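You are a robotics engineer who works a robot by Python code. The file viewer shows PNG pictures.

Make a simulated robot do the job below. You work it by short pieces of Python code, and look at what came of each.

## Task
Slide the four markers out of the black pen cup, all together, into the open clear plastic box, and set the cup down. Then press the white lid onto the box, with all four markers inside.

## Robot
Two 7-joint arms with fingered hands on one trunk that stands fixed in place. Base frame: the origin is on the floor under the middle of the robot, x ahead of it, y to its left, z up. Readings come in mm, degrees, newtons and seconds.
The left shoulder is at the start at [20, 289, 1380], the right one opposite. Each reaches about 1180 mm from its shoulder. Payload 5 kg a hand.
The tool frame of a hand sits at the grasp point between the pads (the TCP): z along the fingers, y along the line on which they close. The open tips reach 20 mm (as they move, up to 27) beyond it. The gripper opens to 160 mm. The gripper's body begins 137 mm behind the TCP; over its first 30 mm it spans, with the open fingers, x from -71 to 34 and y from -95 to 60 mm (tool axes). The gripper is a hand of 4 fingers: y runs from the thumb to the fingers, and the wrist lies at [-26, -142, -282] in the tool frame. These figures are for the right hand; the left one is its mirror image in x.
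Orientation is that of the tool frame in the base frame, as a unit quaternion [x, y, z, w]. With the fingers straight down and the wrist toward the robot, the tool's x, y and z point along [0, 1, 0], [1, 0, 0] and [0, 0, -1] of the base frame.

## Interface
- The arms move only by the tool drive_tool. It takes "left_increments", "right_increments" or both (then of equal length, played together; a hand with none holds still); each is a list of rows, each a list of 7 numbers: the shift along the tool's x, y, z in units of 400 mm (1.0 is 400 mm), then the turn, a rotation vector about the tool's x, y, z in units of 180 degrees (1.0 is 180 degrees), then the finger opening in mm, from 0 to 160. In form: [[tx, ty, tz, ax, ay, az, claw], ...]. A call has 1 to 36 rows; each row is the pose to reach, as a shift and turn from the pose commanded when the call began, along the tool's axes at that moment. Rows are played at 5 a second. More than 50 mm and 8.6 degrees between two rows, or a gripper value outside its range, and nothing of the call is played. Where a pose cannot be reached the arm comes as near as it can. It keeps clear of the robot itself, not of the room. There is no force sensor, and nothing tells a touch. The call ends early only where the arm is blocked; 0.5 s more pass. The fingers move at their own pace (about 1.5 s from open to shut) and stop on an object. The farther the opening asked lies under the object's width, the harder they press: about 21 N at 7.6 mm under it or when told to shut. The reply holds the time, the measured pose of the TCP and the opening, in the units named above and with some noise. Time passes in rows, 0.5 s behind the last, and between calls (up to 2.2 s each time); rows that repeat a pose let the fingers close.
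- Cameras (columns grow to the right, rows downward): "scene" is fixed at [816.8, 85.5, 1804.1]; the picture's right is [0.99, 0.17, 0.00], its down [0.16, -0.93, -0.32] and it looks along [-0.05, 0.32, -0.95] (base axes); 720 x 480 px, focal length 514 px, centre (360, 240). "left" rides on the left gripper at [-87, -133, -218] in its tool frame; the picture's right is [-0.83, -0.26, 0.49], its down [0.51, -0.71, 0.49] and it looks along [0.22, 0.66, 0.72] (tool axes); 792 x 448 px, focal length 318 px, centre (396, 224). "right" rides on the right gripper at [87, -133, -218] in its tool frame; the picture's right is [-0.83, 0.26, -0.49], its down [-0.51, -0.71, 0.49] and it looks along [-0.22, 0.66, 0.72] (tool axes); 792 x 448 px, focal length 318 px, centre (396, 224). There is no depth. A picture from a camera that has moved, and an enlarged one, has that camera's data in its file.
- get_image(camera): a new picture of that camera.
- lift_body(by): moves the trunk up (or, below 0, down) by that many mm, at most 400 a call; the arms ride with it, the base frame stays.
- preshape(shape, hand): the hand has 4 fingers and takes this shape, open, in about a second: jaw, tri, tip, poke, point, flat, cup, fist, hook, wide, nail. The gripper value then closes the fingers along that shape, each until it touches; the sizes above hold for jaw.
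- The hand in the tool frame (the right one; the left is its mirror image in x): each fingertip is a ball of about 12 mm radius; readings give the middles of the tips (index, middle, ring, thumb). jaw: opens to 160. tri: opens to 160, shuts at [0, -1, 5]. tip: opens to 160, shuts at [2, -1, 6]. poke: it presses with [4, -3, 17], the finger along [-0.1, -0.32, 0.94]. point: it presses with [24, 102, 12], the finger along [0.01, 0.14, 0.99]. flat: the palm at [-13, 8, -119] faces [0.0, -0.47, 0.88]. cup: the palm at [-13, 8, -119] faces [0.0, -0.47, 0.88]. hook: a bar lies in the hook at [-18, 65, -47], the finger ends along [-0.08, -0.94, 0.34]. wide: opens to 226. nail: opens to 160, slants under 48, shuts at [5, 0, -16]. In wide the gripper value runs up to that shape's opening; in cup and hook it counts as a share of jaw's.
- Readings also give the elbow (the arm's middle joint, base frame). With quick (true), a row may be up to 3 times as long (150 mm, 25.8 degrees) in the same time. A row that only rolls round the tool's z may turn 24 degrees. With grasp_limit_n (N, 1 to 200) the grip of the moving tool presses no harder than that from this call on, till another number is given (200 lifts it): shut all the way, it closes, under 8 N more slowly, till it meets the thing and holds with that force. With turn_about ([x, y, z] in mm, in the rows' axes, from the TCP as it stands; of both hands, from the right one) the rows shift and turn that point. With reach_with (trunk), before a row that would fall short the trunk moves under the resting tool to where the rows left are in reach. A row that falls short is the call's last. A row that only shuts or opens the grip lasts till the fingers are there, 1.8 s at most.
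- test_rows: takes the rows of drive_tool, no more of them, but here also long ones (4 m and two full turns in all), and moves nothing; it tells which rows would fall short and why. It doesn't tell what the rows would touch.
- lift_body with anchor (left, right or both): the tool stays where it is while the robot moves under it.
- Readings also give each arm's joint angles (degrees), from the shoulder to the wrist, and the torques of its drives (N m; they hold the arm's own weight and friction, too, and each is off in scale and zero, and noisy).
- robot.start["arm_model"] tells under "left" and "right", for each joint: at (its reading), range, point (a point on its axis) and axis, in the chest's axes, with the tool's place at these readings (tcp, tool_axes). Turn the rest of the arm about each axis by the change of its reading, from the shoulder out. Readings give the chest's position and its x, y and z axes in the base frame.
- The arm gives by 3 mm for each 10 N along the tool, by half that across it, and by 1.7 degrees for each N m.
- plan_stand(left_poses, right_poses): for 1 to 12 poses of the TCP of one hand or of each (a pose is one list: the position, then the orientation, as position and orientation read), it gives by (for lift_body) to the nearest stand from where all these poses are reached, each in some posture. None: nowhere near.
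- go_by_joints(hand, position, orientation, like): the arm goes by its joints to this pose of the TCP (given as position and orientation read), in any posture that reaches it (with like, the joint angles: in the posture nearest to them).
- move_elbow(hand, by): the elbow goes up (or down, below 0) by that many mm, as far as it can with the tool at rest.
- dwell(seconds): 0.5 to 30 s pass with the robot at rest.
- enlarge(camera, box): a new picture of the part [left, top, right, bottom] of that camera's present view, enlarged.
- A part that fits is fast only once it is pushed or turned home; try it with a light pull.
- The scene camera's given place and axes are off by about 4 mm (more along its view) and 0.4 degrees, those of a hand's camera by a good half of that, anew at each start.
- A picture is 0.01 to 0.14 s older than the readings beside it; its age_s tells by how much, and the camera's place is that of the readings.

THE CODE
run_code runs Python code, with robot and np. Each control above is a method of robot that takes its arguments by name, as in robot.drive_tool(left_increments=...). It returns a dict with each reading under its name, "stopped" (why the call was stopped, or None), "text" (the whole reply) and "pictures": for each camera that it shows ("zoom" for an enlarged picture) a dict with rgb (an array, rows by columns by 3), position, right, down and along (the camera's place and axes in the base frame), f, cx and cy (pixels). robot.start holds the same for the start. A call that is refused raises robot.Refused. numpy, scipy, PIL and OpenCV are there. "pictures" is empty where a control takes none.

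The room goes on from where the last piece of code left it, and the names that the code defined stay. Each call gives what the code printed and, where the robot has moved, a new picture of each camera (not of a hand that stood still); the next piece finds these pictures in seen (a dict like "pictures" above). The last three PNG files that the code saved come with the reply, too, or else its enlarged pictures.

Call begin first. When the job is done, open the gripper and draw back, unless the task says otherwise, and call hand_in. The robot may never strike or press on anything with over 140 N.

Request:
begin()

```text
The code runs in /workdir/runs/start0.
clock: 0.0
left_position: [637.7, 556.6, 1170.4]
left_orientation: [0.707, 0.707, -0.001, -0.001]
left_finger_gap: 159.6
left_shape: jaw
left_fingertips: [[-10.6, 91.3, 4.6], [19.0, 92.0, 6.4], [48.7, 93.0, -0.2], [0.0, -93.2, 2.8]]
left_joint angles: [162.5, 35.1, -15.0, 109.6, -36.4, -10.7, -1.5]
left_joint torques: [32.7, -25.38, 12.94, -16.67, 0.03, 3.71, 0.14]
left_elbow: [158.9, 554.5, 1713.5]
right_position: [640.7, -48.2, 1128.9]
right_orientation: [0.706, 0.708, 0.001, 0.0]
right_finger_gap: 159.6
right_shape: jaw
right_fingertips: [[11.3, 91.7, 5.4], [-18.8, 91.9, 6.1], [-47.8, 92.3, -0.3], [-0.4, -93.2, 2.7]]
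right_joint angles: [154.0, -21.8, 14.6, 116.0, 67.6, 3.8, -41.8]
right_joint torques: [36.3, 16.69, -5.42, -14.1, -0.1, 2.79, 0.31]
right_elbow: [230.7, -115.3, 1734.8]
trunk travel left (down, up): [-382.0, 308.0]
chest position: [9.4, 4.3, 1378.8]
chest axes: [[1.0, 0.0, -0.0064], [0.0, 1.0, -0.0037], [0.0064, 0.0037, 1.0]]
at 0 s; pictures: scene, right, left
```

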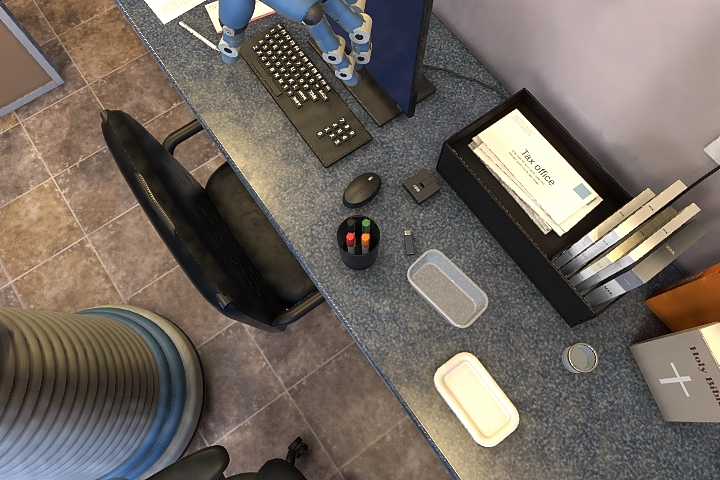

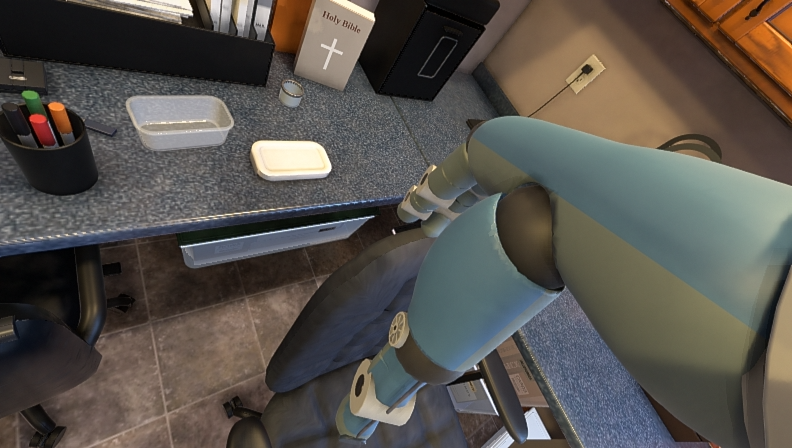

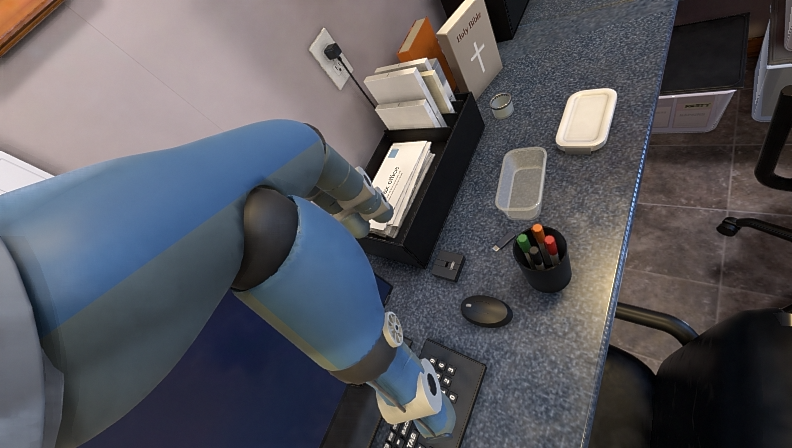

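```python
import numpy as np, json
from PIL import Image
print(robot.start.keys())
for k,v in robot.start.items():
    if k not in('pictures','text'): print(k, v)
for c,p in robot.start['pictures'].items():
    print(c,{k:v for k,v in p.items() if k!='rgb'})
z1=robot.enlarge(camera='scene',box=[320,190,440,290])
z2=robot.enlarge(camera='scene',box=[390,235,510,335])
z3=robot.enlarge(camera='scene',box=[420,345,540,455])
for z in (z1,z2,z3):
    print({k:(v if k!='rgb' else v.shape) for k,v in z['pictures']['zoom'].items()})
```

```text
dict_keys(['stopped', 'text', 'clock', 'left_position', 'left_orientation', 'left_finger_gap', 'left_shape', 'left_fingertips', 'left_joint angles', 'left_joint torques', 'left_elbow', 'right_position', 'right_orientation', 'right_finger_gap', 'right_shape', 'right_fingertips', 'right_joint angles', 'right_joint torques', 'right_elbow', 'trunk travel left (down, up)', 'chest position', 'chest axes', 'pictures', 'arm_model'])
stopped None
clock 0.0
left_position [637.7, 556.6, 1170.4]
left_orientation [0.707, 0.707, -0.001, -0.001]
left_finger_gap 159.6
left_shape jaw
left_fingertips [[-10.6, 91.3, 4.6], [19.0, 92.0, 6.4], [48.7, 93.0, -0.2], [0.0, -93.2, 2.8]]
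left_joint angles [162.5, 35.1, -15.0, 109.6, -36.4, -10.7, -1.5]
left_joint torques [32.7, -25.38, 12.94, -16.67, 0.03, 3.71, 0.14]
left_elbow [158.9, 554.5, 1713.5]
right_position [640.7, -48.2, 1128.9]
right_orientation [0.706, 0.708, 0.001, 0.0]
right_finger_gap 159.6
right_shape jaw
right_fingertips [[11.3, 91.7, 5.4], [-18.8, 91.9, 6.1], [-47.8, 92.3, -0.3], [-0.4, -93.2, 2.7]]
right_joint angles [154.0, -21.8, 14.6, 116.0, 67.6, 3.8, -41.8]
right_joint torques [36.3, 16.69, -5.42, -14.1, -0.1, 2.79, 0.31]
right_elbow [230.7, -115.3, 1734.8]
trunk travel left (down, up) [-382.0, 308.0]
chest position [9.4, 4.3, 1378.8]
chest axes [[1.0, 0.0, -0.0064], [0.0, 1.0, -0.0037], [0.0064, 0.0037, 1.0]]
arm_model {'left': {'at': [162.51, 35.09, -15.03, 109.62, -36.39, -10.69, -1.49], 'range': [[-66.0, 170.0], [-23.0, 147.0], [-147.0, 147.0], [2.0, 144.0], [-164.0, 164.0], [-115.0, 115.0], [-172.0, 172.0]], 'point': [[11.2, 203.1, 1.8], [11.2, 284.0, 2.1], [43.5, 360.7, 107.3], [149.3, 547.1, 338.0], [266.1, 569.5, 270.8], [475.9, 572.1, 84.3], [509.5, 572.4, 40.7]], 'axis': [[0.0, -1.0, -0.0037], [-0.9557, -0.0011, 0.2944], [-0.2409, -0.5719, -0.7841], [-0.4113, 0.792, -0.4513], [-0.7472, -0.0093, 0.6646], [0.0213, -0.9997, 0.01], [-0.611, -0.0051, 0.7916]], 'slides': [False, False, False, False, False, False, False], 'tcp': [621.6, 547.5, -196.2], 'tool_axes': [[-0.0007, 1.0, 0.0059], [0.9999, 0.0006, 0.0116], [0.0116, 0.0059, -0.9999]]}, 'right': {'at': [154.0, -21.78, 14.65, 116.01, 67.65, 3.79, -41.81], 'range': [[-66.0, 170.0], [-23.0, 147.0], [-147.0, 147.0], [2.0, 144.0], [-164.0, 164.0], [-115.0, 115.0], [-172.0, 172.0]], 'point': [[11.2, -213.4, 0.2], [11.2, -294.2, -0.1], [65.1, -244.8, 112.4], [219.7, -121.5, 357.5], [320.3, -99.6, 267.8], [480.6, -85.2, 37.9], [514.2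, -84.8, -5.6]], 'axis': [[0.0, -1.0, -0.0037], [0.9016, 0.0016, -0.4326], [0.4018, 0.3679, 0.8386], [-0.3833, 0.8992, -0.2109], [0.5712, 0.0514, -0.8192], [-0.5255, -0.7438, -0.4131], [0.6117, 0.0072, -0.7911]], 'slides': [False, False, False, False, False, False, False], 'tcp': [626.4, -56.5, -242.1], 'tool_axes': [[-0.0024, 1.0, 0.0072], [0.9999, 0.0023, 0.0124], [0.0124, 0.0072, -0.9999]]}}
scene {'position': array([ 816.8,   85.5, 1804.1]), 'right': array([0.9862, 0.1654, 0.    ]), 'down': array([ 0.1566, -0.9336, -0.3222]), 'along': array([-0.0533,  0.3178, -0.9467]), 'f': 514.5, 'cx': 360.0, 'cy': 240.0, 'age_s': 0.068}
right {'position': array([ 508.9,   39.7, 1345.4]), 'right': array([ 0.2604, -0.8341,  0.4862]), 'down': array([-0.7081, -0.5073, -0.4911]), 'along': array([ 0.6563, -0.2165, -0.7228]), 'f': 317.7, 'cx': 396.0, 'cy': 224.0, 'age_s': 0.037}
left {'position': array([ 504.3,  469.9, 1388.2]), 'right': array([-0.2597, -0.8344, -0.486 ]), 'down': array([-0.7098,  0.5062, -0.4899]), 'along': array([ 0.6549,  0.2178, -0.7238]), 'f': 317.7, 'cx': 396.0, 'cy': 224.0, 'age_s': 0.034}
{'position': array([ 816.8,   85.5, 1804.1]), 'right': array([0.9862, 0.1654, 0.    ]), 'down': array([ 0.1566, -0.9336, -0.3222]), 'along': array([-0.0533,  0.3178, -0.9467]), 'f': 2469.8, 'cx': 264.0, 'cy': 240.0, 'age_s': 0.068, 'rgb': (480, 720, 3)}
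{'position': array([ 816.8,   85.5, 1804.1]), 'right': array([0.9862, 0.1654, 0.    ]), 'down': array([ 0.1566, -0.9336, -0.3222]), 'along': array([-0.0533,  0.3178, -0.9467]), 'f': 2469.8, 'cx': -72.0, 'cy': 24.0, 'age_s': 0.068, 'rgb': (480, 720, 3)}
{'position': array([ 816.8,   85.5, 1804.1]), 'right': array([0.9862, 0.1654, 0.    ]), 'down': array([ 0.1566, -0.9336, -0.3222]), 'along': array([-0.0533,  0.3178, -0.9467]), 'f': 2245.3, 'cx': -163.6, 'cy': -458.2, 'age_s': 0.068, 'rgb': (480, 720, 3)}
at 0 s; pictures: 002_zoom.png, 003_zoom.png, 004_zoom.png
```

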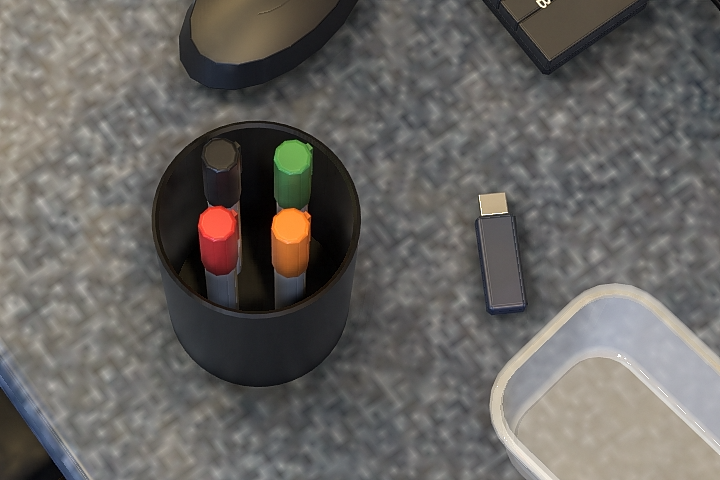

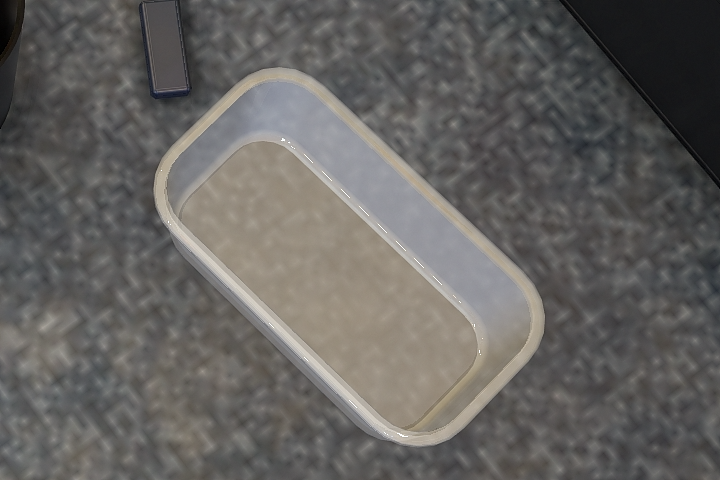

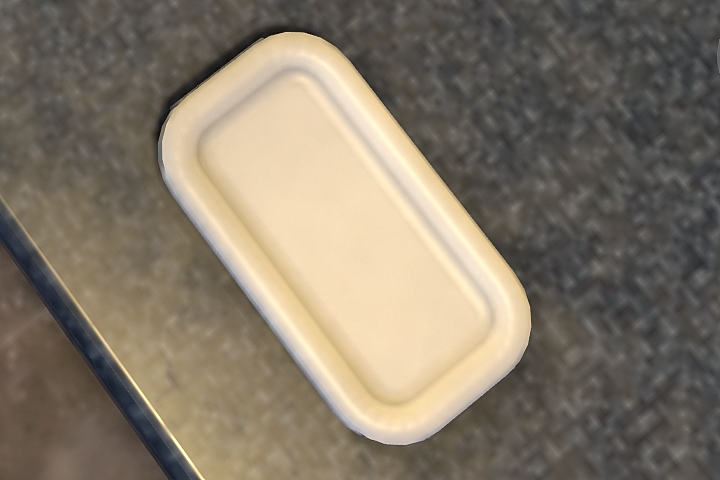

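```python
S1,S2,S3=[z['pictures']['zoom'] for z in (z1,z2,z3)]
R1=robot.enlarge(camera='right',box=[0,75,140,205])['pictures']['zoom']
R2=robot.enlarge(camera='right',box=[110,75,250,165])['pictures']['zoom']
R3=robot.enlarge(camera='right',box=[225,115,355,200])['pictures']['zoom']
for z in (R1,R2,R3): print({k:(v if k!='rgb' else v.shape) for k,v in z.items()})
```

```text
{'position': array([ 508.9,   39.7, 1345.4]), 'right': array([ 0.2604, -0.8341,  0.4862]), 'down': array([-0.7081, -0.5073, -0.4911]), 'along': array([ 0.6563, -0.2165, -0.7228]), 'f': 1094.7, 'cx': 1364.7, 'cy': 513.5, 'age_s': 0.037, 'rgb': (448, 792, 3)}
{'position': array([ 508.9,   39.7, 1345.4]), 'right': array([ 0.2604, -0.8341,  0.4862]), 'down': array([-0.7081, -0.5073, -0.4911]), 'along': array([ 0.6563, -0.2165, -0.7228]), 'f': 1581.3, 'cx': 1471.2, 'cy': 741.7, 'age_s': 0.037, 'rgb': (448, 792, 3)}
{'position': array([ 508.9,   39.7, 1345.4]), 'right': array([ 0.2604, -0.8341,  0.4862]), 'down': array([-0.7081, -0.5073, -0.4911]), 'along': array([ 0.6563, -0.2165, -0.7228]), 'f': 1674.3, 'cx': 954.7, 'cy': 574.5, 'age_s': 0.037, 'rgb': (448, 792, 3)}
at 0 s; pictures: 005_zoom.png, 006_zoom.png, 007_zoom.png
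```

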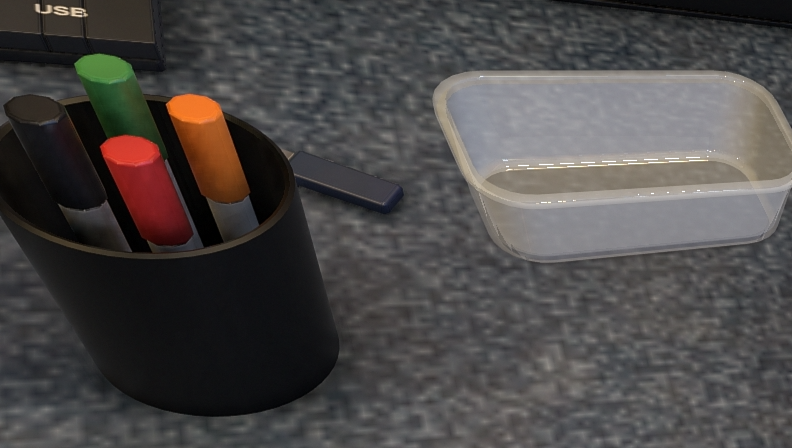

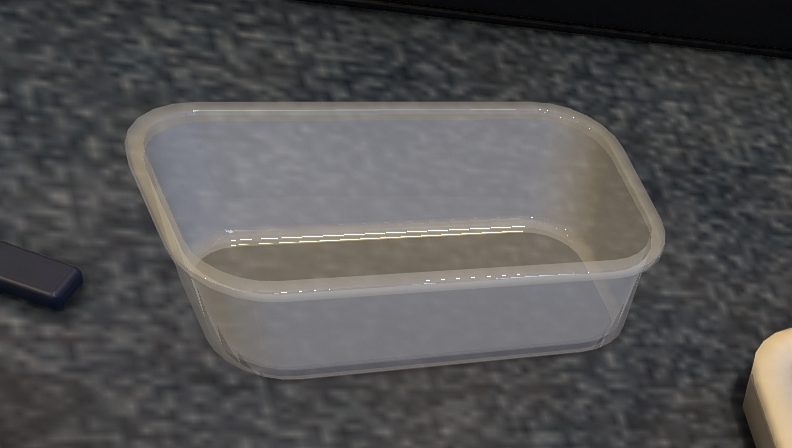

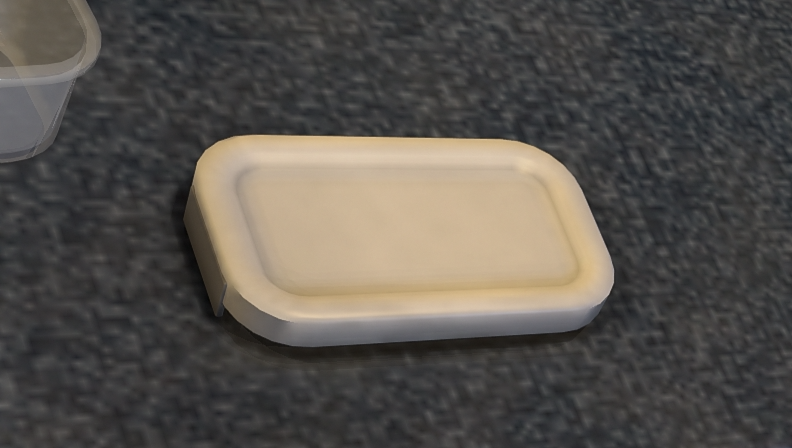

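```python
L1=robot.enlarge(camera='left',box=[480,210,610,305])['pictures']['zoom']
L2=robot.enlarge(camera='left',box=[460,135,590,230])['pictures']['zoom']
L3=robot.enlarge(camera='left',box=[525,75,655,165])['pictures']['zoom']
for z in (L1,L2,L3): print({k:(v if k!='rgb' else v.shape) for k,v in z.items()})
```

```text
{'position': array([ 504.3,  469.9, 1388.2]), 'right': array([-0.2597, -0.8344, -0.486 ]), 'down': array([-0.7098,  0.5062, -0.4899]), 'along': array([ 0.6549,  0.2178, -0.7238]), 'f': 1498.1, 'cx': -306.7, 'cy': 66.0, 'age_s': 0.034, 'rgb': (448, 792, 3)}
{'position': array([ 504.3,  469.9, 1388.2]), 'right': array([-0.2597, -0.8344, -0.486 ]), 'down': array([-0.7098,  0.5062, -0.4899]), 'along': array([ 0.6549,  0.2178, -0.7238]), 'f': 1498.1, 'cx': -212.3, 'cy': 419.7, 'age_s': 0.034, 'rgb': (448, 792, 3)}
{'position': array([ 504.3,  469.9, 1388.2]), 'right': array([-0.2597, -0.8344, -0.486 ]), 'down': array([-0.7098,  0.5062, -0.4899]), 'along': array([ 0.6549,  0.2178, -0.7238]), 'f': 1581.3, 'cx': -569.7, 'cy': 741.7, 'age_s': 0.034, 'rgb': (448, 792, 3)}
at 0 s; pictures: 008_zoom.png, 009_zoom.png, 010_zoom.png
```

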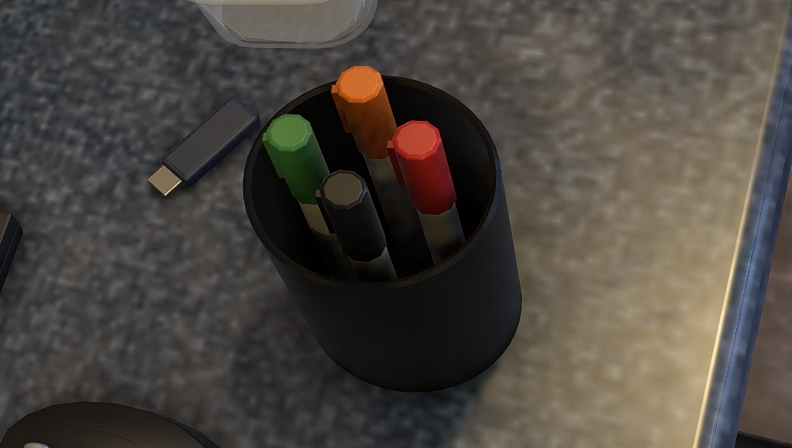

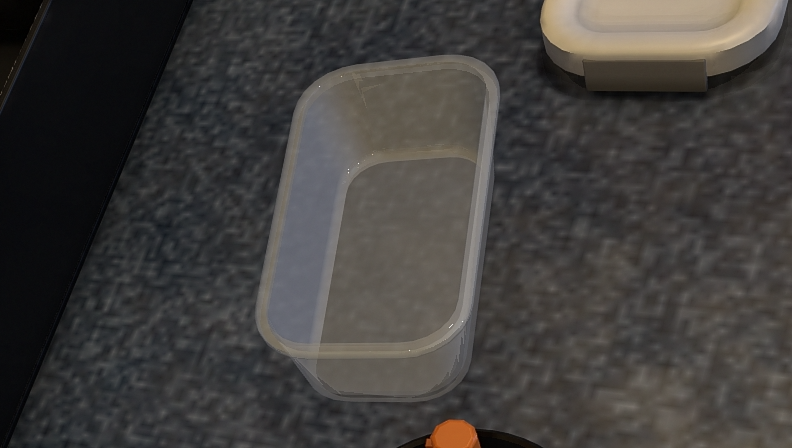

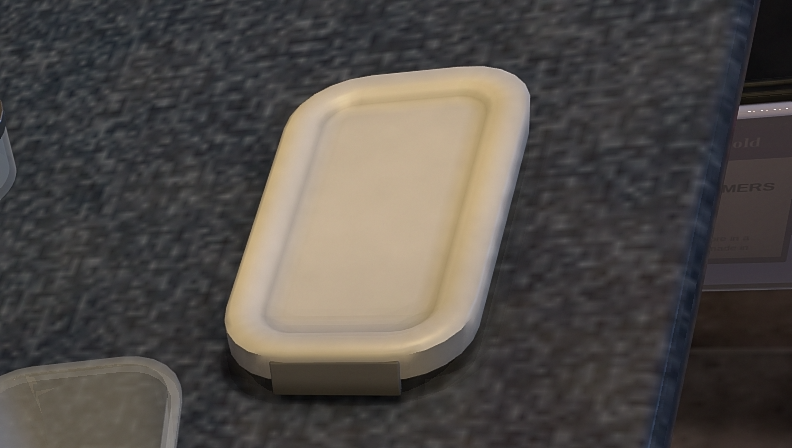

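```python
def ray(p,u,v):
    d=p['along']+p['right']*(u-p['cx'])/p['f']+p['down']*(v-p['cy'])/p['f']
    return np.array(p['position'],float), d/np.linalg.norm(d)
def tri(*obs):
    A=np.zeros((3,3));b=np.zeros(3);rs=[]
    for p,u,v in obs:
        o,d=ray(p,u,v);M=np.eye(3)-np.outer(d,d);A+=M;b+=M@o;rs.append((o,M))
    x=np.linalg.solve(A,b)
    return x.round(1),[round(float(np.linalg.norm(M@(x-o))),1) for o,M in rs]
def onz(p,u,v,z):
    o,d=ray(p,u,v);return o+d*(z-o[2])/d[2]
def proj(p,X):
    X=np.atleast_2d(X)-p['position'];zz=X@p['along']
    return np.stack([p['cx']+p['f']*(X@p['right'])/zz,p['cy']+p['f']*(X@p['down'])/zz],-1)
print('red',tri((S1,218,223),(R1,131,149),(L1,417,139)))
print('orange',tri((S1,291,224),(R1,194,107),(L1,360,84)))
print('green',tri((S1,293,156),(R1,104,67),(L1,289,132)))
print('black',tri((S1,221,154),(R1,35,109),(L1,344,189)))
print('usb plug corner',tri((S1,479,194),(L1,166,196)), tri((S1,505,193),(L1,149,180)))
print('usb end', tri((S1,507,308),(R1,394,195),(L1,247,106)))
```

```text
red (array([746.6, 391.5, 907.2]), [1.4, 1.6, 0.2])
orange (array([774.4, 395.4, 907.3]), [1.3, 1.4, 0.5])
green (array([770.8, 423.2, 907.5]), [1.3, 1.4, 0.2])
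black (array([742.9, 419.4, 907.2]), [1.4, 1.6, 0.4])
usb plug corner (array([849. , 469.4, 769.2]), [0.7, 0.7]) (array([860.4, 472.1, 768.7]), [0.6, 0.6])
usb end (array([867.6, 418.8, 772.3]), [1.2, 1.3, 0.8])
at 0 s; pictures: none, as the robot has not moved
```

```python
from scipy.optimize import least_squares
import cv2
def sd_rr(P,cx,cy,th,L,W,r):
    c,s=np.cos(th),np.sin(th);q=np.stack([(P[:,0]-cx)*c+(P[:,1]-cy)*s,-(P[:,0]-cx)*s+(P[:,1]-cy)*c],-1)
    q=np.abs(q)-np.array([L/2-r,W/2-r])
    return np.linalg.norm(np.maximum(q,0),axis=1)+np.minimum(q.max(1),0)-r
def rr(cx,cy,th,L,W,r,z,n=12):
    pts=[]
    for k,(sx,sy) in enumerate([(1,1),(-1,1),(-1,-1),(1,-1)]):
        for a in np.linspace(k*np.pi/2,(k+1)*np.pi/2,n):
            pts.append([sx*(L/2-r)+r*np.cos(a),sy*(W/2-r)+r*np.sin(a)])
    pts=np.array(pts);c,s=np.cos(th),np.sin(th)
    return np.stack([cx+c*pts[:,0]-s*pts[:,1],cy+s*pts[:,0]+c*pts[:,1],np.full(len(pts),z)],-1)
def fit_rr(obs,x0):
    def f(x):
        return np.concatenate([sd_rr(np.array([onz(p,u,v,x[6]) for u,v in uv]),*x[:6]) for p,uv in obs])
    r=least_squares(f,x0,loss='soft_l1');return r.x,np.std(r.fun)
def fit_c(obs,x0):
    def f(x):
        return np.concatenate([np.linalg.norm(np.array([onz(p,u,v,x[3]) for u,v in uv])[:,:2]-x[:2],axis=1)-x[2] for p,uv in obs])
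    r=least_squares(f,x0,loss='soft_l1');return r.x,np.std(r.fun)
def circ(cx,cy,r,z):
    a=np.linspace(0,2*np.pi,60);return np.stack([cx+r*np.cos(a),cy+r*np.sin(a),np.full(60,z)],-1)
def draw(p,curves,col=(255,0,0),im=None):
    if im is None: im=np.ascontiguousarray(p['rgb'].copy())
    for c in curves:
        uv=proj(p,c);cv2.polylines(im,[(uv*16).astype(np.int32)],True,col,1,cv2.LINE_AA,4)
    return im
boxobs=[(S2,[(260,71),(280,68),(302,74),(345,112),(400,164),(460,221),(520,279),(540,302),(544,322),(538,348),(490,402),(448,440),(425,446),(400,444),(156,178),(153,195),(161,220),(200,126),(230,95)]),
(R2,[(200,103),(300,102),(400,102),(540,102),(580,108),(612,130),(640,180),(664,235),(660,258),(640,272),(500,286),(300,298),(260,300),(215,290),(180,265),(150,205),(127,155),(130,128),(155,109)]),
(L2,[(340,68),(400,61),(460,54),(485,62),(499,85),(495,140),(257,320),(268,250),(283,160),(296,105),(315,78),(265,342),(300,357),(400,357),(440,348),(465,325)])]
bx,e=fit_rr(boxobs,[950,320,-0.7,170,100,25,820]);print(bx.round(2),np.degrees(bx[2]),e)
cupobs=[(S1,[(152,215),(255,121),(361,215),(257,319),(180,152),(330,148),(185,290),(332,287)]),(R1,[(140,259),(60,246),(230,247),(297,180),(265,135),(160,95),(5,205)]),(L1,[(243,180),(270,115),(400,75),(470,112),(502,180),(470,250),(370,287),(280,260)])]
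cp,e=fit_c(cupobs,[760,400,40,865]);print(cp.round(1),e)
cupb=[(S1,[(260,387),(200,367),(320,362),(347,320)]),(R1,[(220,415),(140,404),(300,398),(338,355)]),(L1,[(420,391),(350,374),(490,365),(521,305)])]
cb,e=fit_c(cupb,[760,400,40,765]);print(cb.round(1),e)
lidobs=[(S3,[(290,32),(325,41),(400,128),(470,213),(525,290),(531,325),(520,362),(470,402),(425,438),(395,444),(360,434),(280,335),(200,232),(162,170),(165,122),(215,78),(262,39)]),
(R3,[(250,136),(380,137),(520,140),(560,158),(590,210),(614,262),(197,175),(210,148)]),(L3,[(350,80),(420,72),(485,67),(520,80),(529,110),(300,107),(265,190),(228,310)])]
ld,e=fit_rr(lidobs,[1000,100,-0.8,170,100,25,785]);print(ld.round(2),np.degrees(ld[2]),e)
a=np.vstack([draw(R2,[rr(*bx)]),draw(L2,[rr(*bx)])]);Image.fromarray(a).save('a.png')
a=np.vstack([draw(R1,[circ(*cp),circ(*cb)]),draw(L1,[circ(*cp),circ(*cb)])]);Image.fromarray(a).save('b.png')
a=np.vstack([draw(R3,[rr(*ld)]),draw(L3,[rr(*ld)])]);Image.fromarray(a).save('c.png')
```

```text
[ 9.4456e+02  3.4630e+02 -6.3000e-01  1.6266e+02  9.0600e+01  2.4960e+01
  8.2246e+02] -36.09441406251311 1.2907490521780283
[759.6 407.2  41.7 873. ] 0.9046284584049702
[759.7 407.7  40.5 765.3] 1.0985350009564114
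[1027.88  151.39    2.37  168.23   97.83   27.52  786.87] 135.74894889313398 0.8400699720222824
at 0 s; pictures: a.png, b.png, c.png
```

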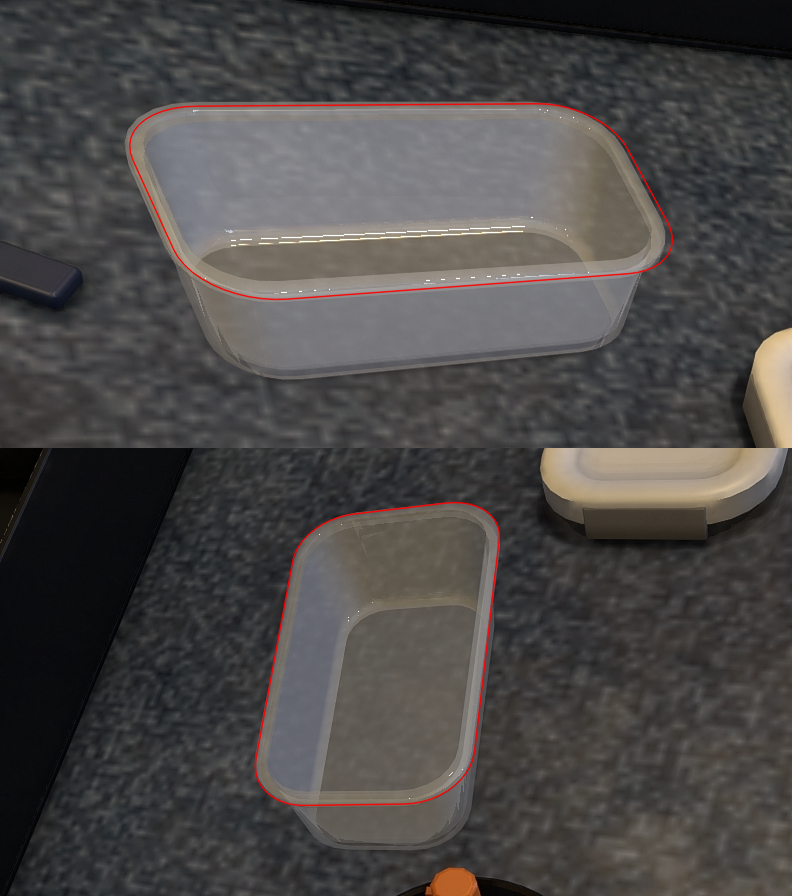

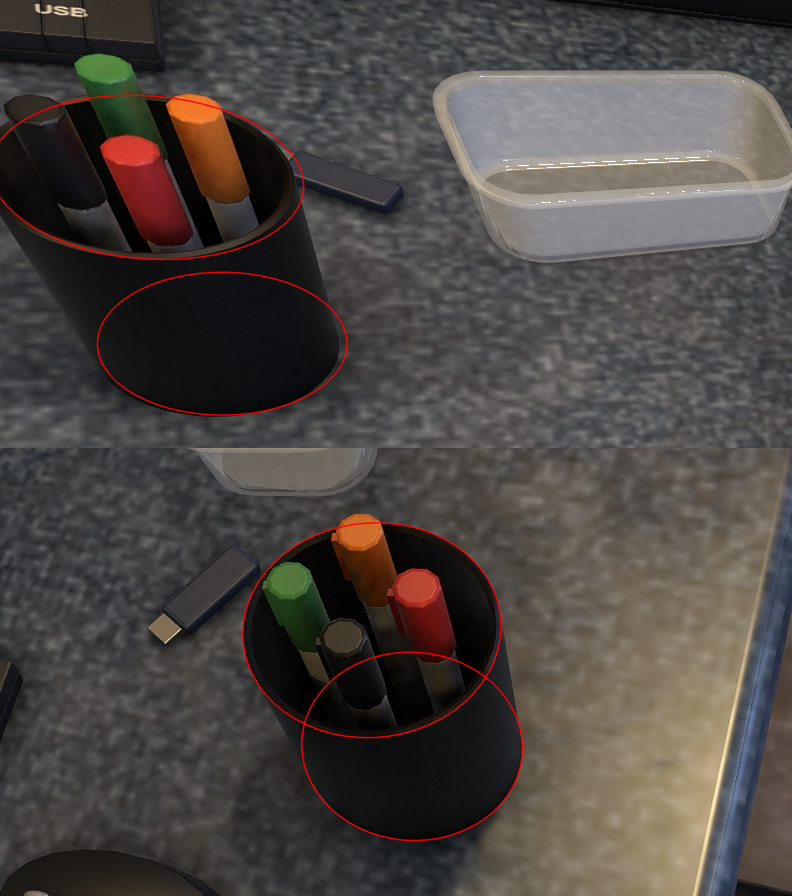

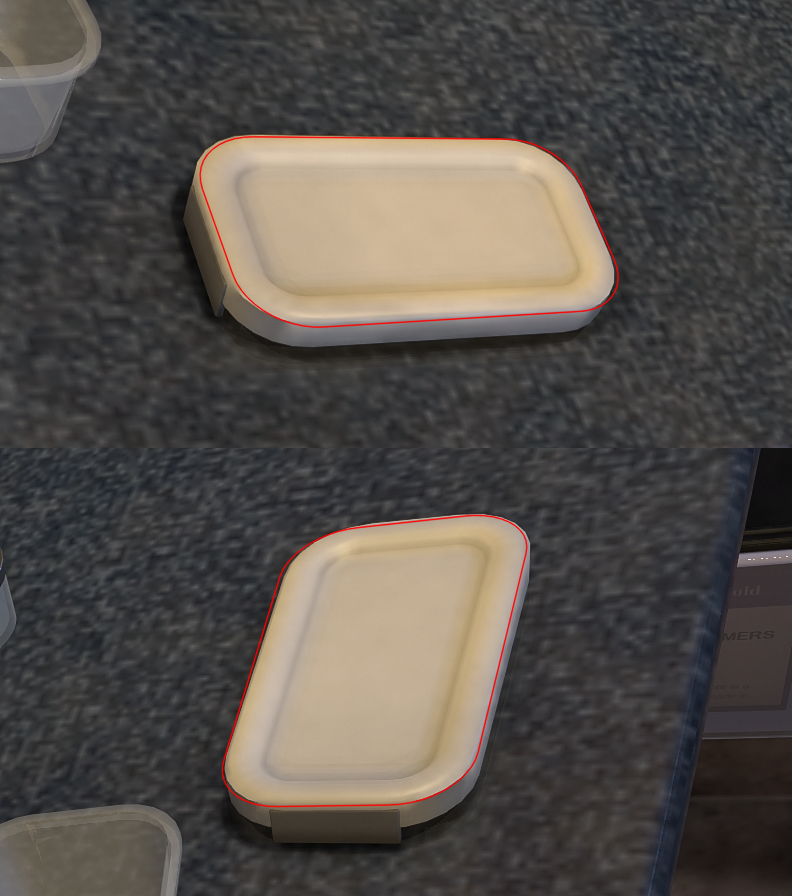

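```python
P=robot.start['pictures'];S0,R0,L0=P['scene'],P['right'],P['left']
for uv in [(115,0),(240,180),(330,303),(460,480)]: print('edge',onz(S0,*uv,765).round())
for uv in [(362,188),(422,186),(409,241),(580,358),(326,167),(372,139),(380,125),(436,90)]: print('obj',uv,onz(S0,*uv,775).round())
C1=robot.enlarge(camera='scene',box=[60,80,420,350])['pictures']['zoom']
C2=robot.enlarge(camera='left',box=[560,270,792,448])['pictures']['zoom']
C3=robot.enlarge(camera='right',box=[0,230,260,448])['pictures']['zoom']
```

```text
edge [ 39. 966. 765.]
edge [472. 529. 765.]
edge [720. 290. 765.]
edge [1017.    4.  765.]
obj (362, 188) [743. 550. 775.]
obj (422, 186) [872. 577. 775.]
obj (409, 241) [861. 446. 775.]
obj (580, 358) [1224.  261.  775.]
obj (326, 167) [656. 587. 775.]
obj (372, 139) [746. 674. 775.]
obj (380, 125) [758. 712. 775.]
obj (436, 90) [873. 827. 775.]
at 0 s; pictures: 011_zoom.png, 012_zoom.png, 013_zoom.png
```

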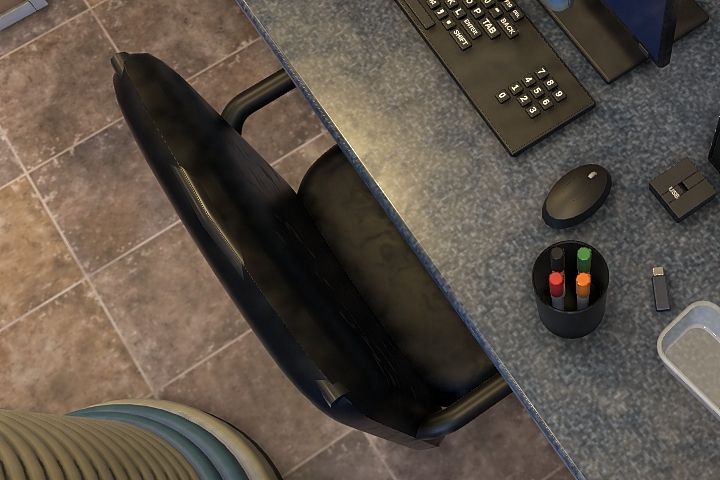

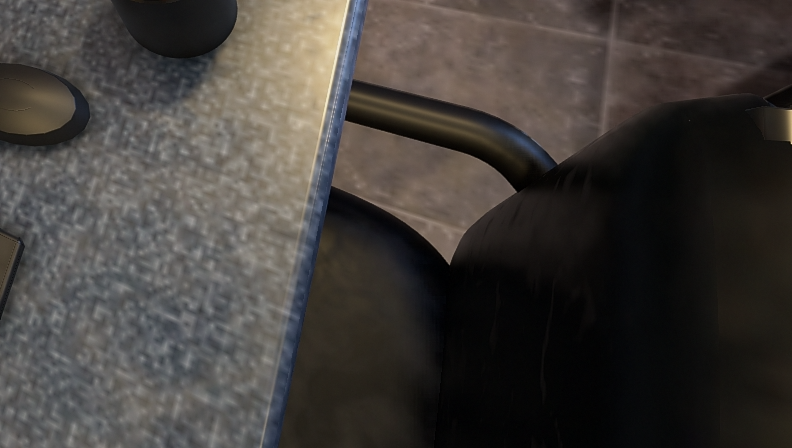

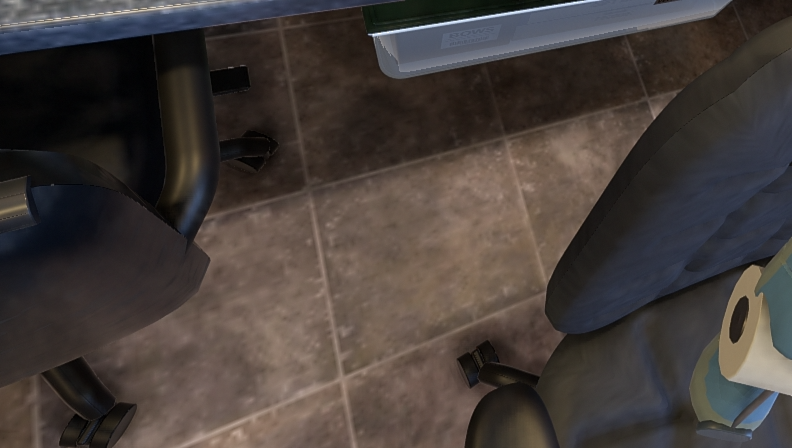

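```python
print('chair strap',tri((C1,340,394),(C2,752,112),(C3,28,182)))
print('chair strap',tri((C1,333,402),(C3,33,215)))
print('tray corner near-left top',tri((S0,445,143),(L0,403,245)))
print('tray corner near-left bot',tri((S0,436,168),(L0,426,268)))
print('tray corner near-right top',tri((S0,595,316),(L0,471,93),(R0,274,41)))
print('tray corner near-right bot',tri((S0,572,326),(L0,485,126),(R0,268,85)))
print('monitor corner bot',tri((S0,411,116),(L0,392,287)))
for z in (900,1000,1100): print(z,[onz(C1,*uv,z).round() for uv in [(117,57),(180,170),(243,270),(335,392)]])
Image.fromarray(cv2.resize(L0['rgb'][0:330,330:560],None,fx=3,fy=3,interpolation=cv2.INTER_CUBIC)).save('a.png')
```

```text
chair strap (array([551.3, 242.7, 878.7]), [4.7, 4.0, 1.1])
chair strap (array([540.9, 231.8, 874. ]), [1.2, 1.2])
tray corner near-left top (array([899.2, 623.6, 886.7]), [1.4, 1.4])
tray corner near-left bot (array([896.8, 625.2, 772.1]), [1.6, 1.6])
tray corner near-right top (array([1201.6,  322.4,  891.6]), [2.6, 3.4, 3.9])
tray corner near-right bot (array([1208.4,  320. ,  770. ]), [3.0, 3.7, 3.6])
monitor corner bot (array([823.4, 673.6, 887.3]), [1.6, 1.6])
900 [array([207., 573., 900.]), array([321., 448., 900.]), array([421., 347., 900.]), array([549., 237., 900.])]
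1000 [array([ 275.,  519., 1000.]), array([ 376.,  408., 1000.]), array([ 465.,  318., 1000.]), array([ 578.,  220., 1000.])]
1100 [array([ 342.,  465., 1100.]), array([ 431.,  368., 1100.]), array([ 509.,  289., 1100.]), array([ 608.,  203., 1100.])]
at 0 s; pictures: a.png
```

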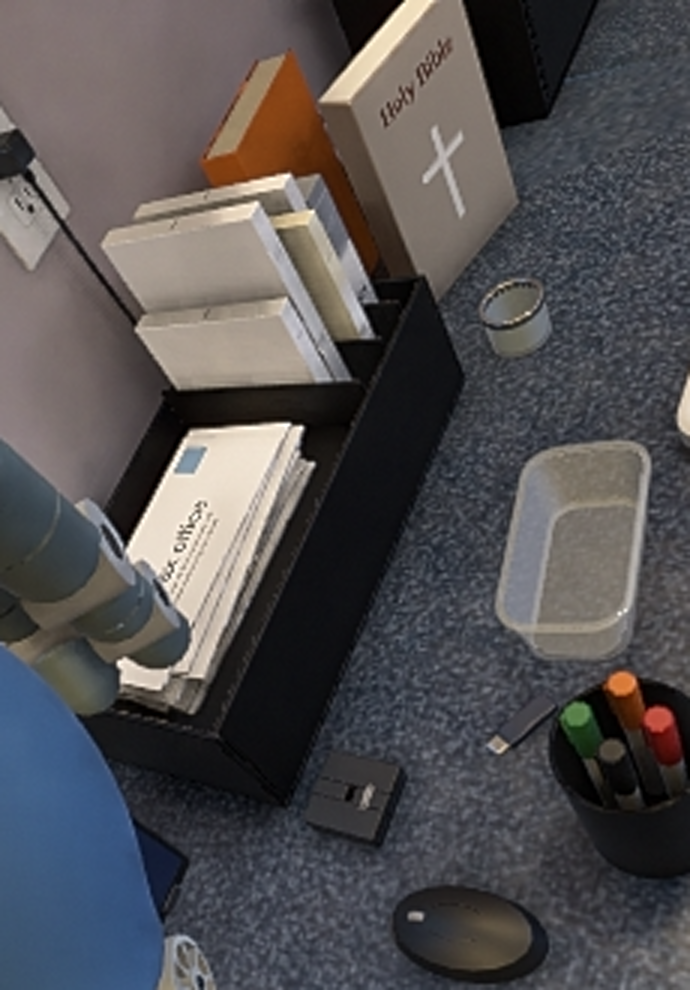

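```python
from scipy.spatial.transform import Rotation as Rot, Slerp
last=robot.start
cmd={h:[np.array(last[h+'_position'],float),Rot.from_quat(last[h+'_orientation']),160.0] for h in('left','right')}
def meas(h,r=None):
    r=r or last
    return np.array(r[h+'_position'],float),Rot.from_quat(r[h+'_orientation'])
def sync(h):
    p,R=meas(h);cmd[h][0]=p;cmd[h][1]=R
def interp(a,b,step=30,ang=6,nmin=1):
    p0,R0,g0=a;p1,R1_,g1=b
    rv=(R0.inv()*R1_).as_rotvec()
    n=int(max(nmin,np.ceil(np.linalg.norm(p1-p0)/step),np.ceil(np.degrees(np.linalg.norm(rv))/ang)))
    return [[p0+(p1-p0)*k/n,R0*Rot.from_rotvec(rv*k/n),g1] for k in range(1,n+1)]
def rows_of(h,poses,base=None):
    p0,R0,_=base or cmd[h]
    return [list(map(float,list(R0.inv().apply(p-p0)/400)+list((R0.inv()*R).as_rotvec()/np.pi)+[g])) for p,R,g in poses]
def show(h):
    p,R=meas(h);print(h,'t',last['clock'],'pos',p,'err',(p-cmd[h][0]).round(1),'rot err',np.degrees((R*cmd[h][1].inv()).as_rotvec()).round(1),'gap',last[h+'_finger_gap'],'q',last[h+'_joint angles'],'elbow',last[h+'_elbow'],'chest',last['chest position'])
def play(h,poses,verbose=True,**kw):
    global last
    for i in range(0,len(poses),36):
        ch=poses[i:i+36]
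        last=robot.drive_tool(**{h+'_increments':rows_of(h,ch)},**kw)
        cmd[h]=[ch[-1][0].copy(),ch[-1][1],ch[-1][2]]
        if last['stopped']:
            print('STOPPED',last['stopped']);print(last['text']);show(h);sync(h);return False
    if verbose: show(h)
    return True
def path(h,wps,step=30,ang=6):
    out=[];a=cmd[h]
    for w in wps:
        w=[np.array(w[0],float) if w[0] is not None else a[0],w[1] if w[1] is not None else a[1],w[2] if len(w)>2 and w[2] is not None else a[2]]
        out+=interp(a,w,step,ang);a=w
    return out
def go(h,*wps,step=30,ang=6,**kw): return play(h,path(h,wps,step,ang),**kw)
def grip(h,g,n=1,**kw): return play(h,[[cmd[h][0],cmd[h][1],g]]*n,**kw)
def test(h,wps):
    r=robot.test_rows(**{h+'_increments':rows_of(h,[[np.array(w[0],float),w[1],cmd[h][2]] for w in wps])});print(r['text'])
def Rxz(x,z):
    z=np.array(z,float);z/=np.linalg.norm(z);x=np.array(x,float);x-=z*(x@z);x/=np.linalg.norm(x)
    return Rot.from_matrix(np.stack([x,np.cross(z,x),z],1))
AM=robot.start['arm_model']
def fk(h,q,chest=None):
    m=AM[h];T=np.eye(4);pts=[]
    for i in range(7):
        a=np.array(m['axis'][i]);p=np.array(m['point'][i]);pts.append(T[:3,:3]@p+T[:3,3])
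        Ri=Rot.from_rotvec(a/np.linalg.norm(a)*np.radians(q[i]-m['at'][i])).as_matrix();Ti=np.eye(4);Ti[:3,:3]=Ri;Ti[:3,3]=p-Ri@p;T=T@Ti
    C=np.array(last['chest axes']).T;c=np.array(chest if chest is not None else last['chest position'])
    return C@(T[:3,:3]@np.array(m['tcp'])+T[:3,3])+c,Rot.from_matrix(C@T[:3,:3]@np.array(m['tool_axes']).T),np.array([C@p+c for p in pts])
def ik(h,p,R,q0,chest=None,w=0.02):
    lo,hi=np.array(AM[h]['range']).T
    def f(q):
        pp,RR,_=fk(h,q,chest);return np.concatenate([pp-p,300*(RR*R.inv()).as_rotvec(),w*(q-q0)])
    r=least_squares(f,np.clip(q0,lo+3,hi-3),bounds=(lo+2,hi-2));return r.x,np.linalg.norm(r.fun[:6])
print(fk('right',last['right_joint angles'])[0])
for g in (120,100,82):
    grip('right',g,verbose=False);print(g,last['right_finger_gap'],last['right_fingertips'])
grip('right',120)
print(last['text'])
# floor of the box
fl=[(S2,[(180,215),(215,172),(250,143),(275,141),(330,192),(400,260),(470,325),(478,355),(450,390),(415,424)]),(L2,[(350,185),(370,165),(420,158),(465,158),(338,250),(325,330)]),(R2,[(215,252),(260,246),(400,237),(530,233),(575,248)])]
ff,e=fit_rr(fl,[944,346,-0.63,140,70,18,768]);print(ff.round(2),e)
```

```text
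[ 634.59283407  -53.62033906 1133.01954475]
120 121.1 [[10.0, 71.5, 6.5], [-19.1, 72.0, 6.6], [-48.4, 72.8, 0.6], [0.2, -74.0, 4.6]]
100 100.3 [[10.1, 61.4, 6.8], [-19.9, 63.0, 6.6], [-48.0, 64.0, 0.0], [0.3, -62.9, 4.7]]
82 81.0 [[10.2, 52.2, 6.7], [-19.2, 53.0, 5.8], [-47.9, 53.9, -0.4], [-0.3, -53.9, 5.0]]
right t 5.6 pos [ 639.2  -50.3 1129.2] err [-1.5 -2.1  0.3] rot err [-0.1  0.1  0.1] gap 121.5 q [154.2, -21.7, 14.6, 116.3, 67.7, 3.7, -42.0] elbow [228.7, -114.2, 1734.9] chest [9.4, 4.3, 1378.8]
clock: 5.6
left_position: [637.3, 556.7, 1170.3]
left_orientation: [0.707, 0.707, -0.002, 0.0]
left_finger_gap: 159.6
left_shape: jaw
left_fingertips: [[-10.6, 91.3, 4.6], [19.0, 92.0, 6.4], [48.7, 93.0, -0.2], [0.0, -93.2, 2.8]]
left_joint angles: [162.6, 35.2, -15.0, 109.6, -36.4, -10.8, -1.5]
left_joint torques: [31.89, -25.36, 12.09, -16.42, 0.03, 3.6, 0.19]
left_elbow: [162.0, 554.2, 1710.6]
right_position: [639.2, -50.3, 1129.2]
right_orientation: [0.706, 0.709, 0.0, 0.0]
right_finger_gap: 121.5
right_shape: jaw
right_fingertips: [[10.4, 72.4, 7.6], [-19.1, 71.8, 6.1], [-47.4, 72.7, 0.1], [-0.7, -74.0, 4.1]]
right_joint angles: [154.2, -21.7, 14.6, 116.3, 67.7, 3.7, -42.0]
right_joint torques: [36.34, 15.33, -5.94, -14.05, 0.0, 2.64, 0.38]
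right_elbow: [228.7, -114.2, 1734.9]
right joints allow a turn about the tool's z of: [0.0, -220.0]
trunk travel left (down, up): [-382.0, 308.0]
chest position: [9.4, 4.3, 1378.8]
chest axes: [[1.0, 0.0, -0.0063], [0.0, 1.0, -0.0037], [0.0063, 0.0037, 1.0]]
[ 9.4662e+02  3.4722e+02 -6.4000e-01  1.3501e+02  6.0410e+01  1.4620e+01
  7.6403e+02] 0.6471096472347218
at 6 s; pictures: scene, right
```

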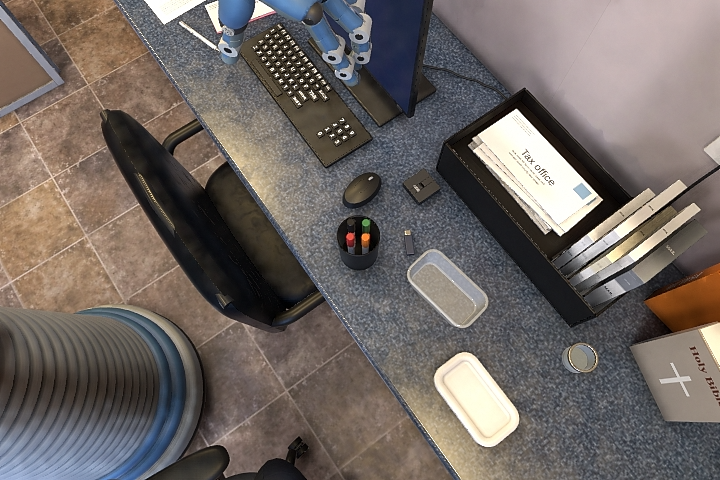

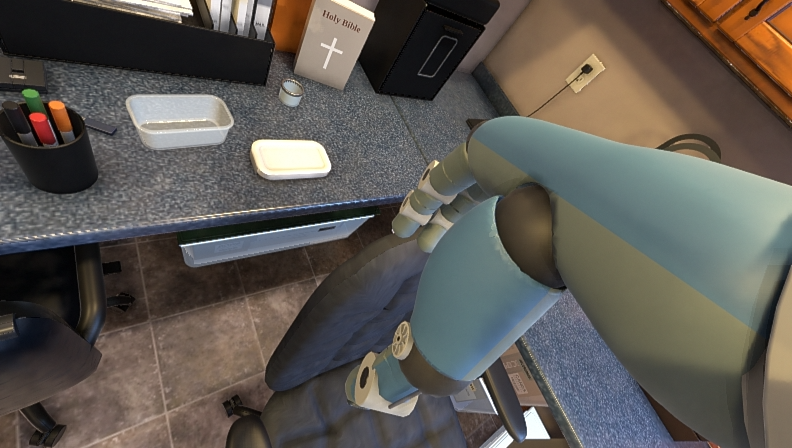

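```python
np.set_printoptions(suppress=True,precision=1,linewidth=160)
Z=np.array([0,0,1.]);DESK=765.
CUP=np.array([759.6,407.3,DESK]);BOX=np.array([945.,346.5,DESK]);bth=np.radians(-36.3)
U=np.array([np.cos(bth),np.sin(bth),0]);N=np.cross(Z,U)
def graspR(phi,tau):
    phi,tau=np.radians([phi,tau]);zh=np.array([np.cos(phi),np.sin(phi),0]);return Rxz(-Z,zh*np.cos(tau)-Z*np.sin(tau))
# cup frame: axis a (bottom->mouth), zh = horizontal approach direction at the grasp
def cupframe(a,zh): 
    zh=zh-a*(zh@a);zh/=np.linalg.norm(zh);return Rot.from_matrix(np.stack([zh,np.cross(a,zh),a],1))
def pourR(theta,rho):
    t,r=np.radians([theta,rho]);a=U*np.cos(t)-Z*np.sin(t);dn=-U*np.sin(t)-Z*np.cos(t)
    return cupframe(a,dn*np.cos(r)+N*np.sin(r)),a,dn
phi,tau=45,10
Rg=graspR(phi,tau);zh=np.array([np.cos(np.radians(phi)),np.sin(np.radians(phi)),0])
Pg=CUP+Z*74-zh*2
Fc=cupframe(Z,zh);Rrel=Fc.inv()*Rg;prel=Fc.inv().apply(Pg-(CUP+Z*108))  # tool in the frame at the mouth centre
def pour(theta,rho,s,h,n=0):
    F,a,dn=pourR(theta,rho);lip=BOX+U*s+N*n+Z*h;m=lip-dn*41
    return m+F.apply(prel),F*Rrel
q0=np.array(last['left_joint angles'])
for dz in (-150,-250):
  ch=np.array(last['chest position'])+[0,0,dz]
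  for qs in (q0,np.array([90,60,-60,80,0,0,0.])):
    print('dz',dz,qs);q=qs
    for name,(p,R) in [('pre',(Pg+Z*200,Rg)),('grasp',(Pg,Rg)),('lift',(Pg+Z*120,Rg))]+[(f'pour{t}',pour(t,45,15,hh)) for t,hh in((-60,200),(-30,130),(0,75),(20,62),(35,60),(50,60))]:
        q,e=ik('left',p,R,q,ch);pts=fk('left',q,ch)[2];print(name,p,q,round(e,1),'elbow',pts[3],'wrist',pts[5])
```

```text
dz -150 [162.6  35.2 -15.  109.6 -36.4 -10.8  -1.5]
pre [ 758.2  405.9 1039. ] [114.1  -3.2  20.4  84.1  88.5  99.9  53.5] 0.0 elbow [ 440.7  251.5 1382.3] wrist [ 659.3  105.6 1062.1]
grasp [758.2 405.9 839. ] [91.2 -6.1 16.8 66.  85.2 97.4 58.2] 0.0 elbow [ 464.7  230.9 1205.7] wrist [659.3 105.6 862. ]
lift [758.2 405.9 959. ] [105.4  -4.1  19.3  78.8  87.1  99.2  56.7] 0.0 elbow [ 458.4  244.7 1316.6] wrist [659.3 105.5 982. ]
pour-60 [912.9 368.3 956.8] [111.7  -4.3  10.2  81.8  64.8  71.8  22.6] 0.0 elbow [ 447.   248.3 1362.9] wrist [ 675.4  170.1 1026.2]
pour-30 [915.4 366.5 914.7] [106.6  -7.2   9.8  70.8  73.1  73.6 -13.9] 0.0 elbow [ 454.7  226.5 1324. ] wrist [ 713.8  141.9 1011.9]
pour0 [928.9 356.6 882.4] [ 95.6 -10.6   9.1  49.2  78.2  78.2 -54.6] 0.0 elbow [ 460.3  200.6 1238.5] wrist [769.5 101.  981.3]
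pour20 [942.2 346.8 878.5] [ 80.6 -13.5   8.   18.9  78.4  80.2 -89.6] 0.1 elbow [ 442.9  179.3 1125.3] wrist [809.   72.  963.6]
pour35 [953.4 338.6 879.2] [  75.4  -14.5    8.1    9.2   75.2   78.7 -107.9] 22.5 elbow [ 429.7  171.4 1087.9] wrist [807.6  63.5 956.8]
pour50 [964.8 330.2 878.3] [  74.5  -14.9    8.5    9.2   71.6   77.4 -120.9] 45.5 elbow [ 426.6  168.1 1082. ] wrist [801.7  57.2 945.4]
dz -150 [ 90.  60. -60.  80.   0.   0.   0.]
pre [ 758.2  405.9 1039. ] [116.5 -11.8  10.1  84.1  98.4  90.3  52.9] 0.0 elbow [ 426.5  190.9 1393.9] wrist [ 659.3  105.6 1062. ]
grasp [758.2 405.9 839. ] [ 92.5 -12.6   6.1  66.   95.8  90.2  58.1] 0.0 elbow [ 457.2  186.9 1214.5] wrist [659.3 105.6 862. ]
lift [758.2 405.9 959. ] [107.4 -12.1   8.9  78.8  97.2  90.4  56.4] 0.0 elbow [ 447.   189.6 1327.7] wrist [659.3 105.5 982. ]
pour-60 [912.9 368.3 956.8] [112.4 -11.7   1.1  81.8  72.3  64.3  25.7] 0.0 elbow [ 438.3  196.6 1364.9] wrist [ 675.4  170.1 1026.2]
pour-30 [915.4 366.5 914.7] [107.2 -12.6   1.7  70.8  80.5  67.8 -12.5] 0.0 elbow [ 447.4  189.4 1325.7] wrist [ 713.8  141.9 1011.9]
pour0 [928.9 356.6 882.4] [ 95.9 -13.8   1.8  49.2  85.3  74.7 -54. ] 0.0 elbow [ 455.8  180.4 1240. ] wrist [769.5 101.  981.3]
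pour20 [942.2 346.8 878.5] [ 80.7 -14.6   0.8  18.9  85.5  79.  -89.4] 0.1 elbow [ 441.8  174.8 1125.8] wrist [809.   72.  963.6]
pour35 [953.4 338.6 879.2] [  75.4  -15.1    1.     9.2   82.4   78.1 -107.8] 22.5 elbow [ 429.7  171.4 1087.9] wrist [807.6  63.5 956.8]
pour50 [964.8 330.2 878.3] [  74.6  -15.5    1.2    9.2   78.9   76.8 -120.7] 45.5 elbow [ 426.6  168.1 1081.9] wrist [801.7  57.2 945.4]
dz -250 [162.6  35.2 -15.  109.6 -36.4 -10.8  -1.5]
pre [ 758.2  405.9 1039. ] [124.8  -4.   19.4  87.9  92.   98.6  47.4] 0.0 elbow [ 404.7  245.6 1357.4] wrist [ 659.3  105.6 1062. ]
grasp [758.2 405.9 839. ] [103.8  -6.5  16.1  77.1  89.5  96.6  57.3] 0.0 elbow [ 458.9  228.3 1203.3] wrist [659.3 105.5 862. ]
lift [758.2 405.9 959. ] [116.8  -4.8  18.4  85.1  91.   98.   52.5] 0.0 elbow [ 432.1  240.  1301.4] wrist [659.3 105.5 982. ]
pour-60 [912.9 368.3 956.8] [122.2  -3.7  11.1  86.7  67.9  69.8  17.1] 0.0 elbow [ 416.   252.6 1338.5] wrist [ 675.4  170.1 1026.2]
pour-30 [915.4 366.5 914.7] [117.1  -6.8  10.6  76.6  76.   72.4 -18.5] 0.0 elbow [ 430.7  229.1 1301.5] wrist [ 713.8  141.9 1011.9]
pour0 [928.9 356.6 882.4] [107.  -10.5   9.8  57.9  80.9  77.6 -56.9] 0.0 elbow [ 450.1  201.4 1225.3] wrist [769.5 101.  981.3]
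pour20 [942.2 346.8 878.5] [ 97.2 -13.1   8.3  38.8  81.7  80.8 -85.7] 0.0 elbow [ 455.9  182.2 1150.1] wrist [809.   72.  963.6]
pour35 [953.4 338.6 879.2] [  82.   -15.3    7.     9.3   79.5   80.9 -114.7] 4.2 elbow [ 441.9  166.4 1035.8] wrist [830.9  53.9 948.3]
pour50 [964.8 330.2 878.3] [  80.8  -15.7    7.     9.2   76.1   79.4 -127.5] 26.1 elbow [ 438.8  163.  1027.3] wrist [825.2  47.3 932.6]
dz -250 [ 90.  60. -60.  80.   0.   0.   0.]
pre [ 758.2  405.9 1039. ] [126.9 -11.4  11.2  87.9  99.9  90.5  46.5] 0.0 elbow [ 390.6  193.4 1364.9] wrist [ 659.3  105.6 1062. ]
grasp [758.2 405.9 839. ] [105.2 -12.9   7.6  77.   97.8  89.6  56.9] 0.0 elbow [ 449.3  184.2 1210.4] wrist [659.3 105.5 862. ]
lift [758.2 405.9 959. ] [118.7 -11.9  10.1  85.1  99.   90.2  51.8] 0.0 elbow [ 419.7  190.2 1309.3] wrist [659.3 105.5 982. ]
pour-60 [912.9 368.3 956.8] [123.  -10.2   3.8  86.7  73.9  63.2  19.6] 0.0 elbow [ 408.   206.9 1340.5] wrist [ 675.4  170.1 1026.2]
pour-30 [915.4 366.5 914.7] [117.7 -11.6   4.1  76.6  81.9  67.2 -17.4] 0.0 elbow [ 423.8  195.7 1302.9] wrist [ 713.8  141.9 1011.9]
pour0 [928.9 356.6 882.4] [107.4 -13.6   3.9  57.9  86.6  74.2 -56.5] 0.0 elbow [ 445.2  181.1 1226.4] wrist [769.5 101.  981.3]
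pour20 [942.2 346.8 878.5] [ 97.4 -15.    2.7  38.8  87.2  78.8 -85.5] 0.0 elbow [ 453.   171.2 1150.9] wrist [809.   72.  963.6]
pour35 [953.4 338.6 879.2] [  82.   -15.7    1.3    9.3   85.2   80.4 -114.7] 4.2 elbow [ 441.9  166.4 1035.8] wrist [830.9  53.9 948.3]
pour50 [964.8 330.2 878.3] [  80.8  -16.2    1.1    9.2   81.9   78.9 -127.4] 26.1 elbow [ 438.8  163.  1027.3] wrist [825.2  47.3 932.6]
at 6 s; pictures: none, as the robot has not moved
```

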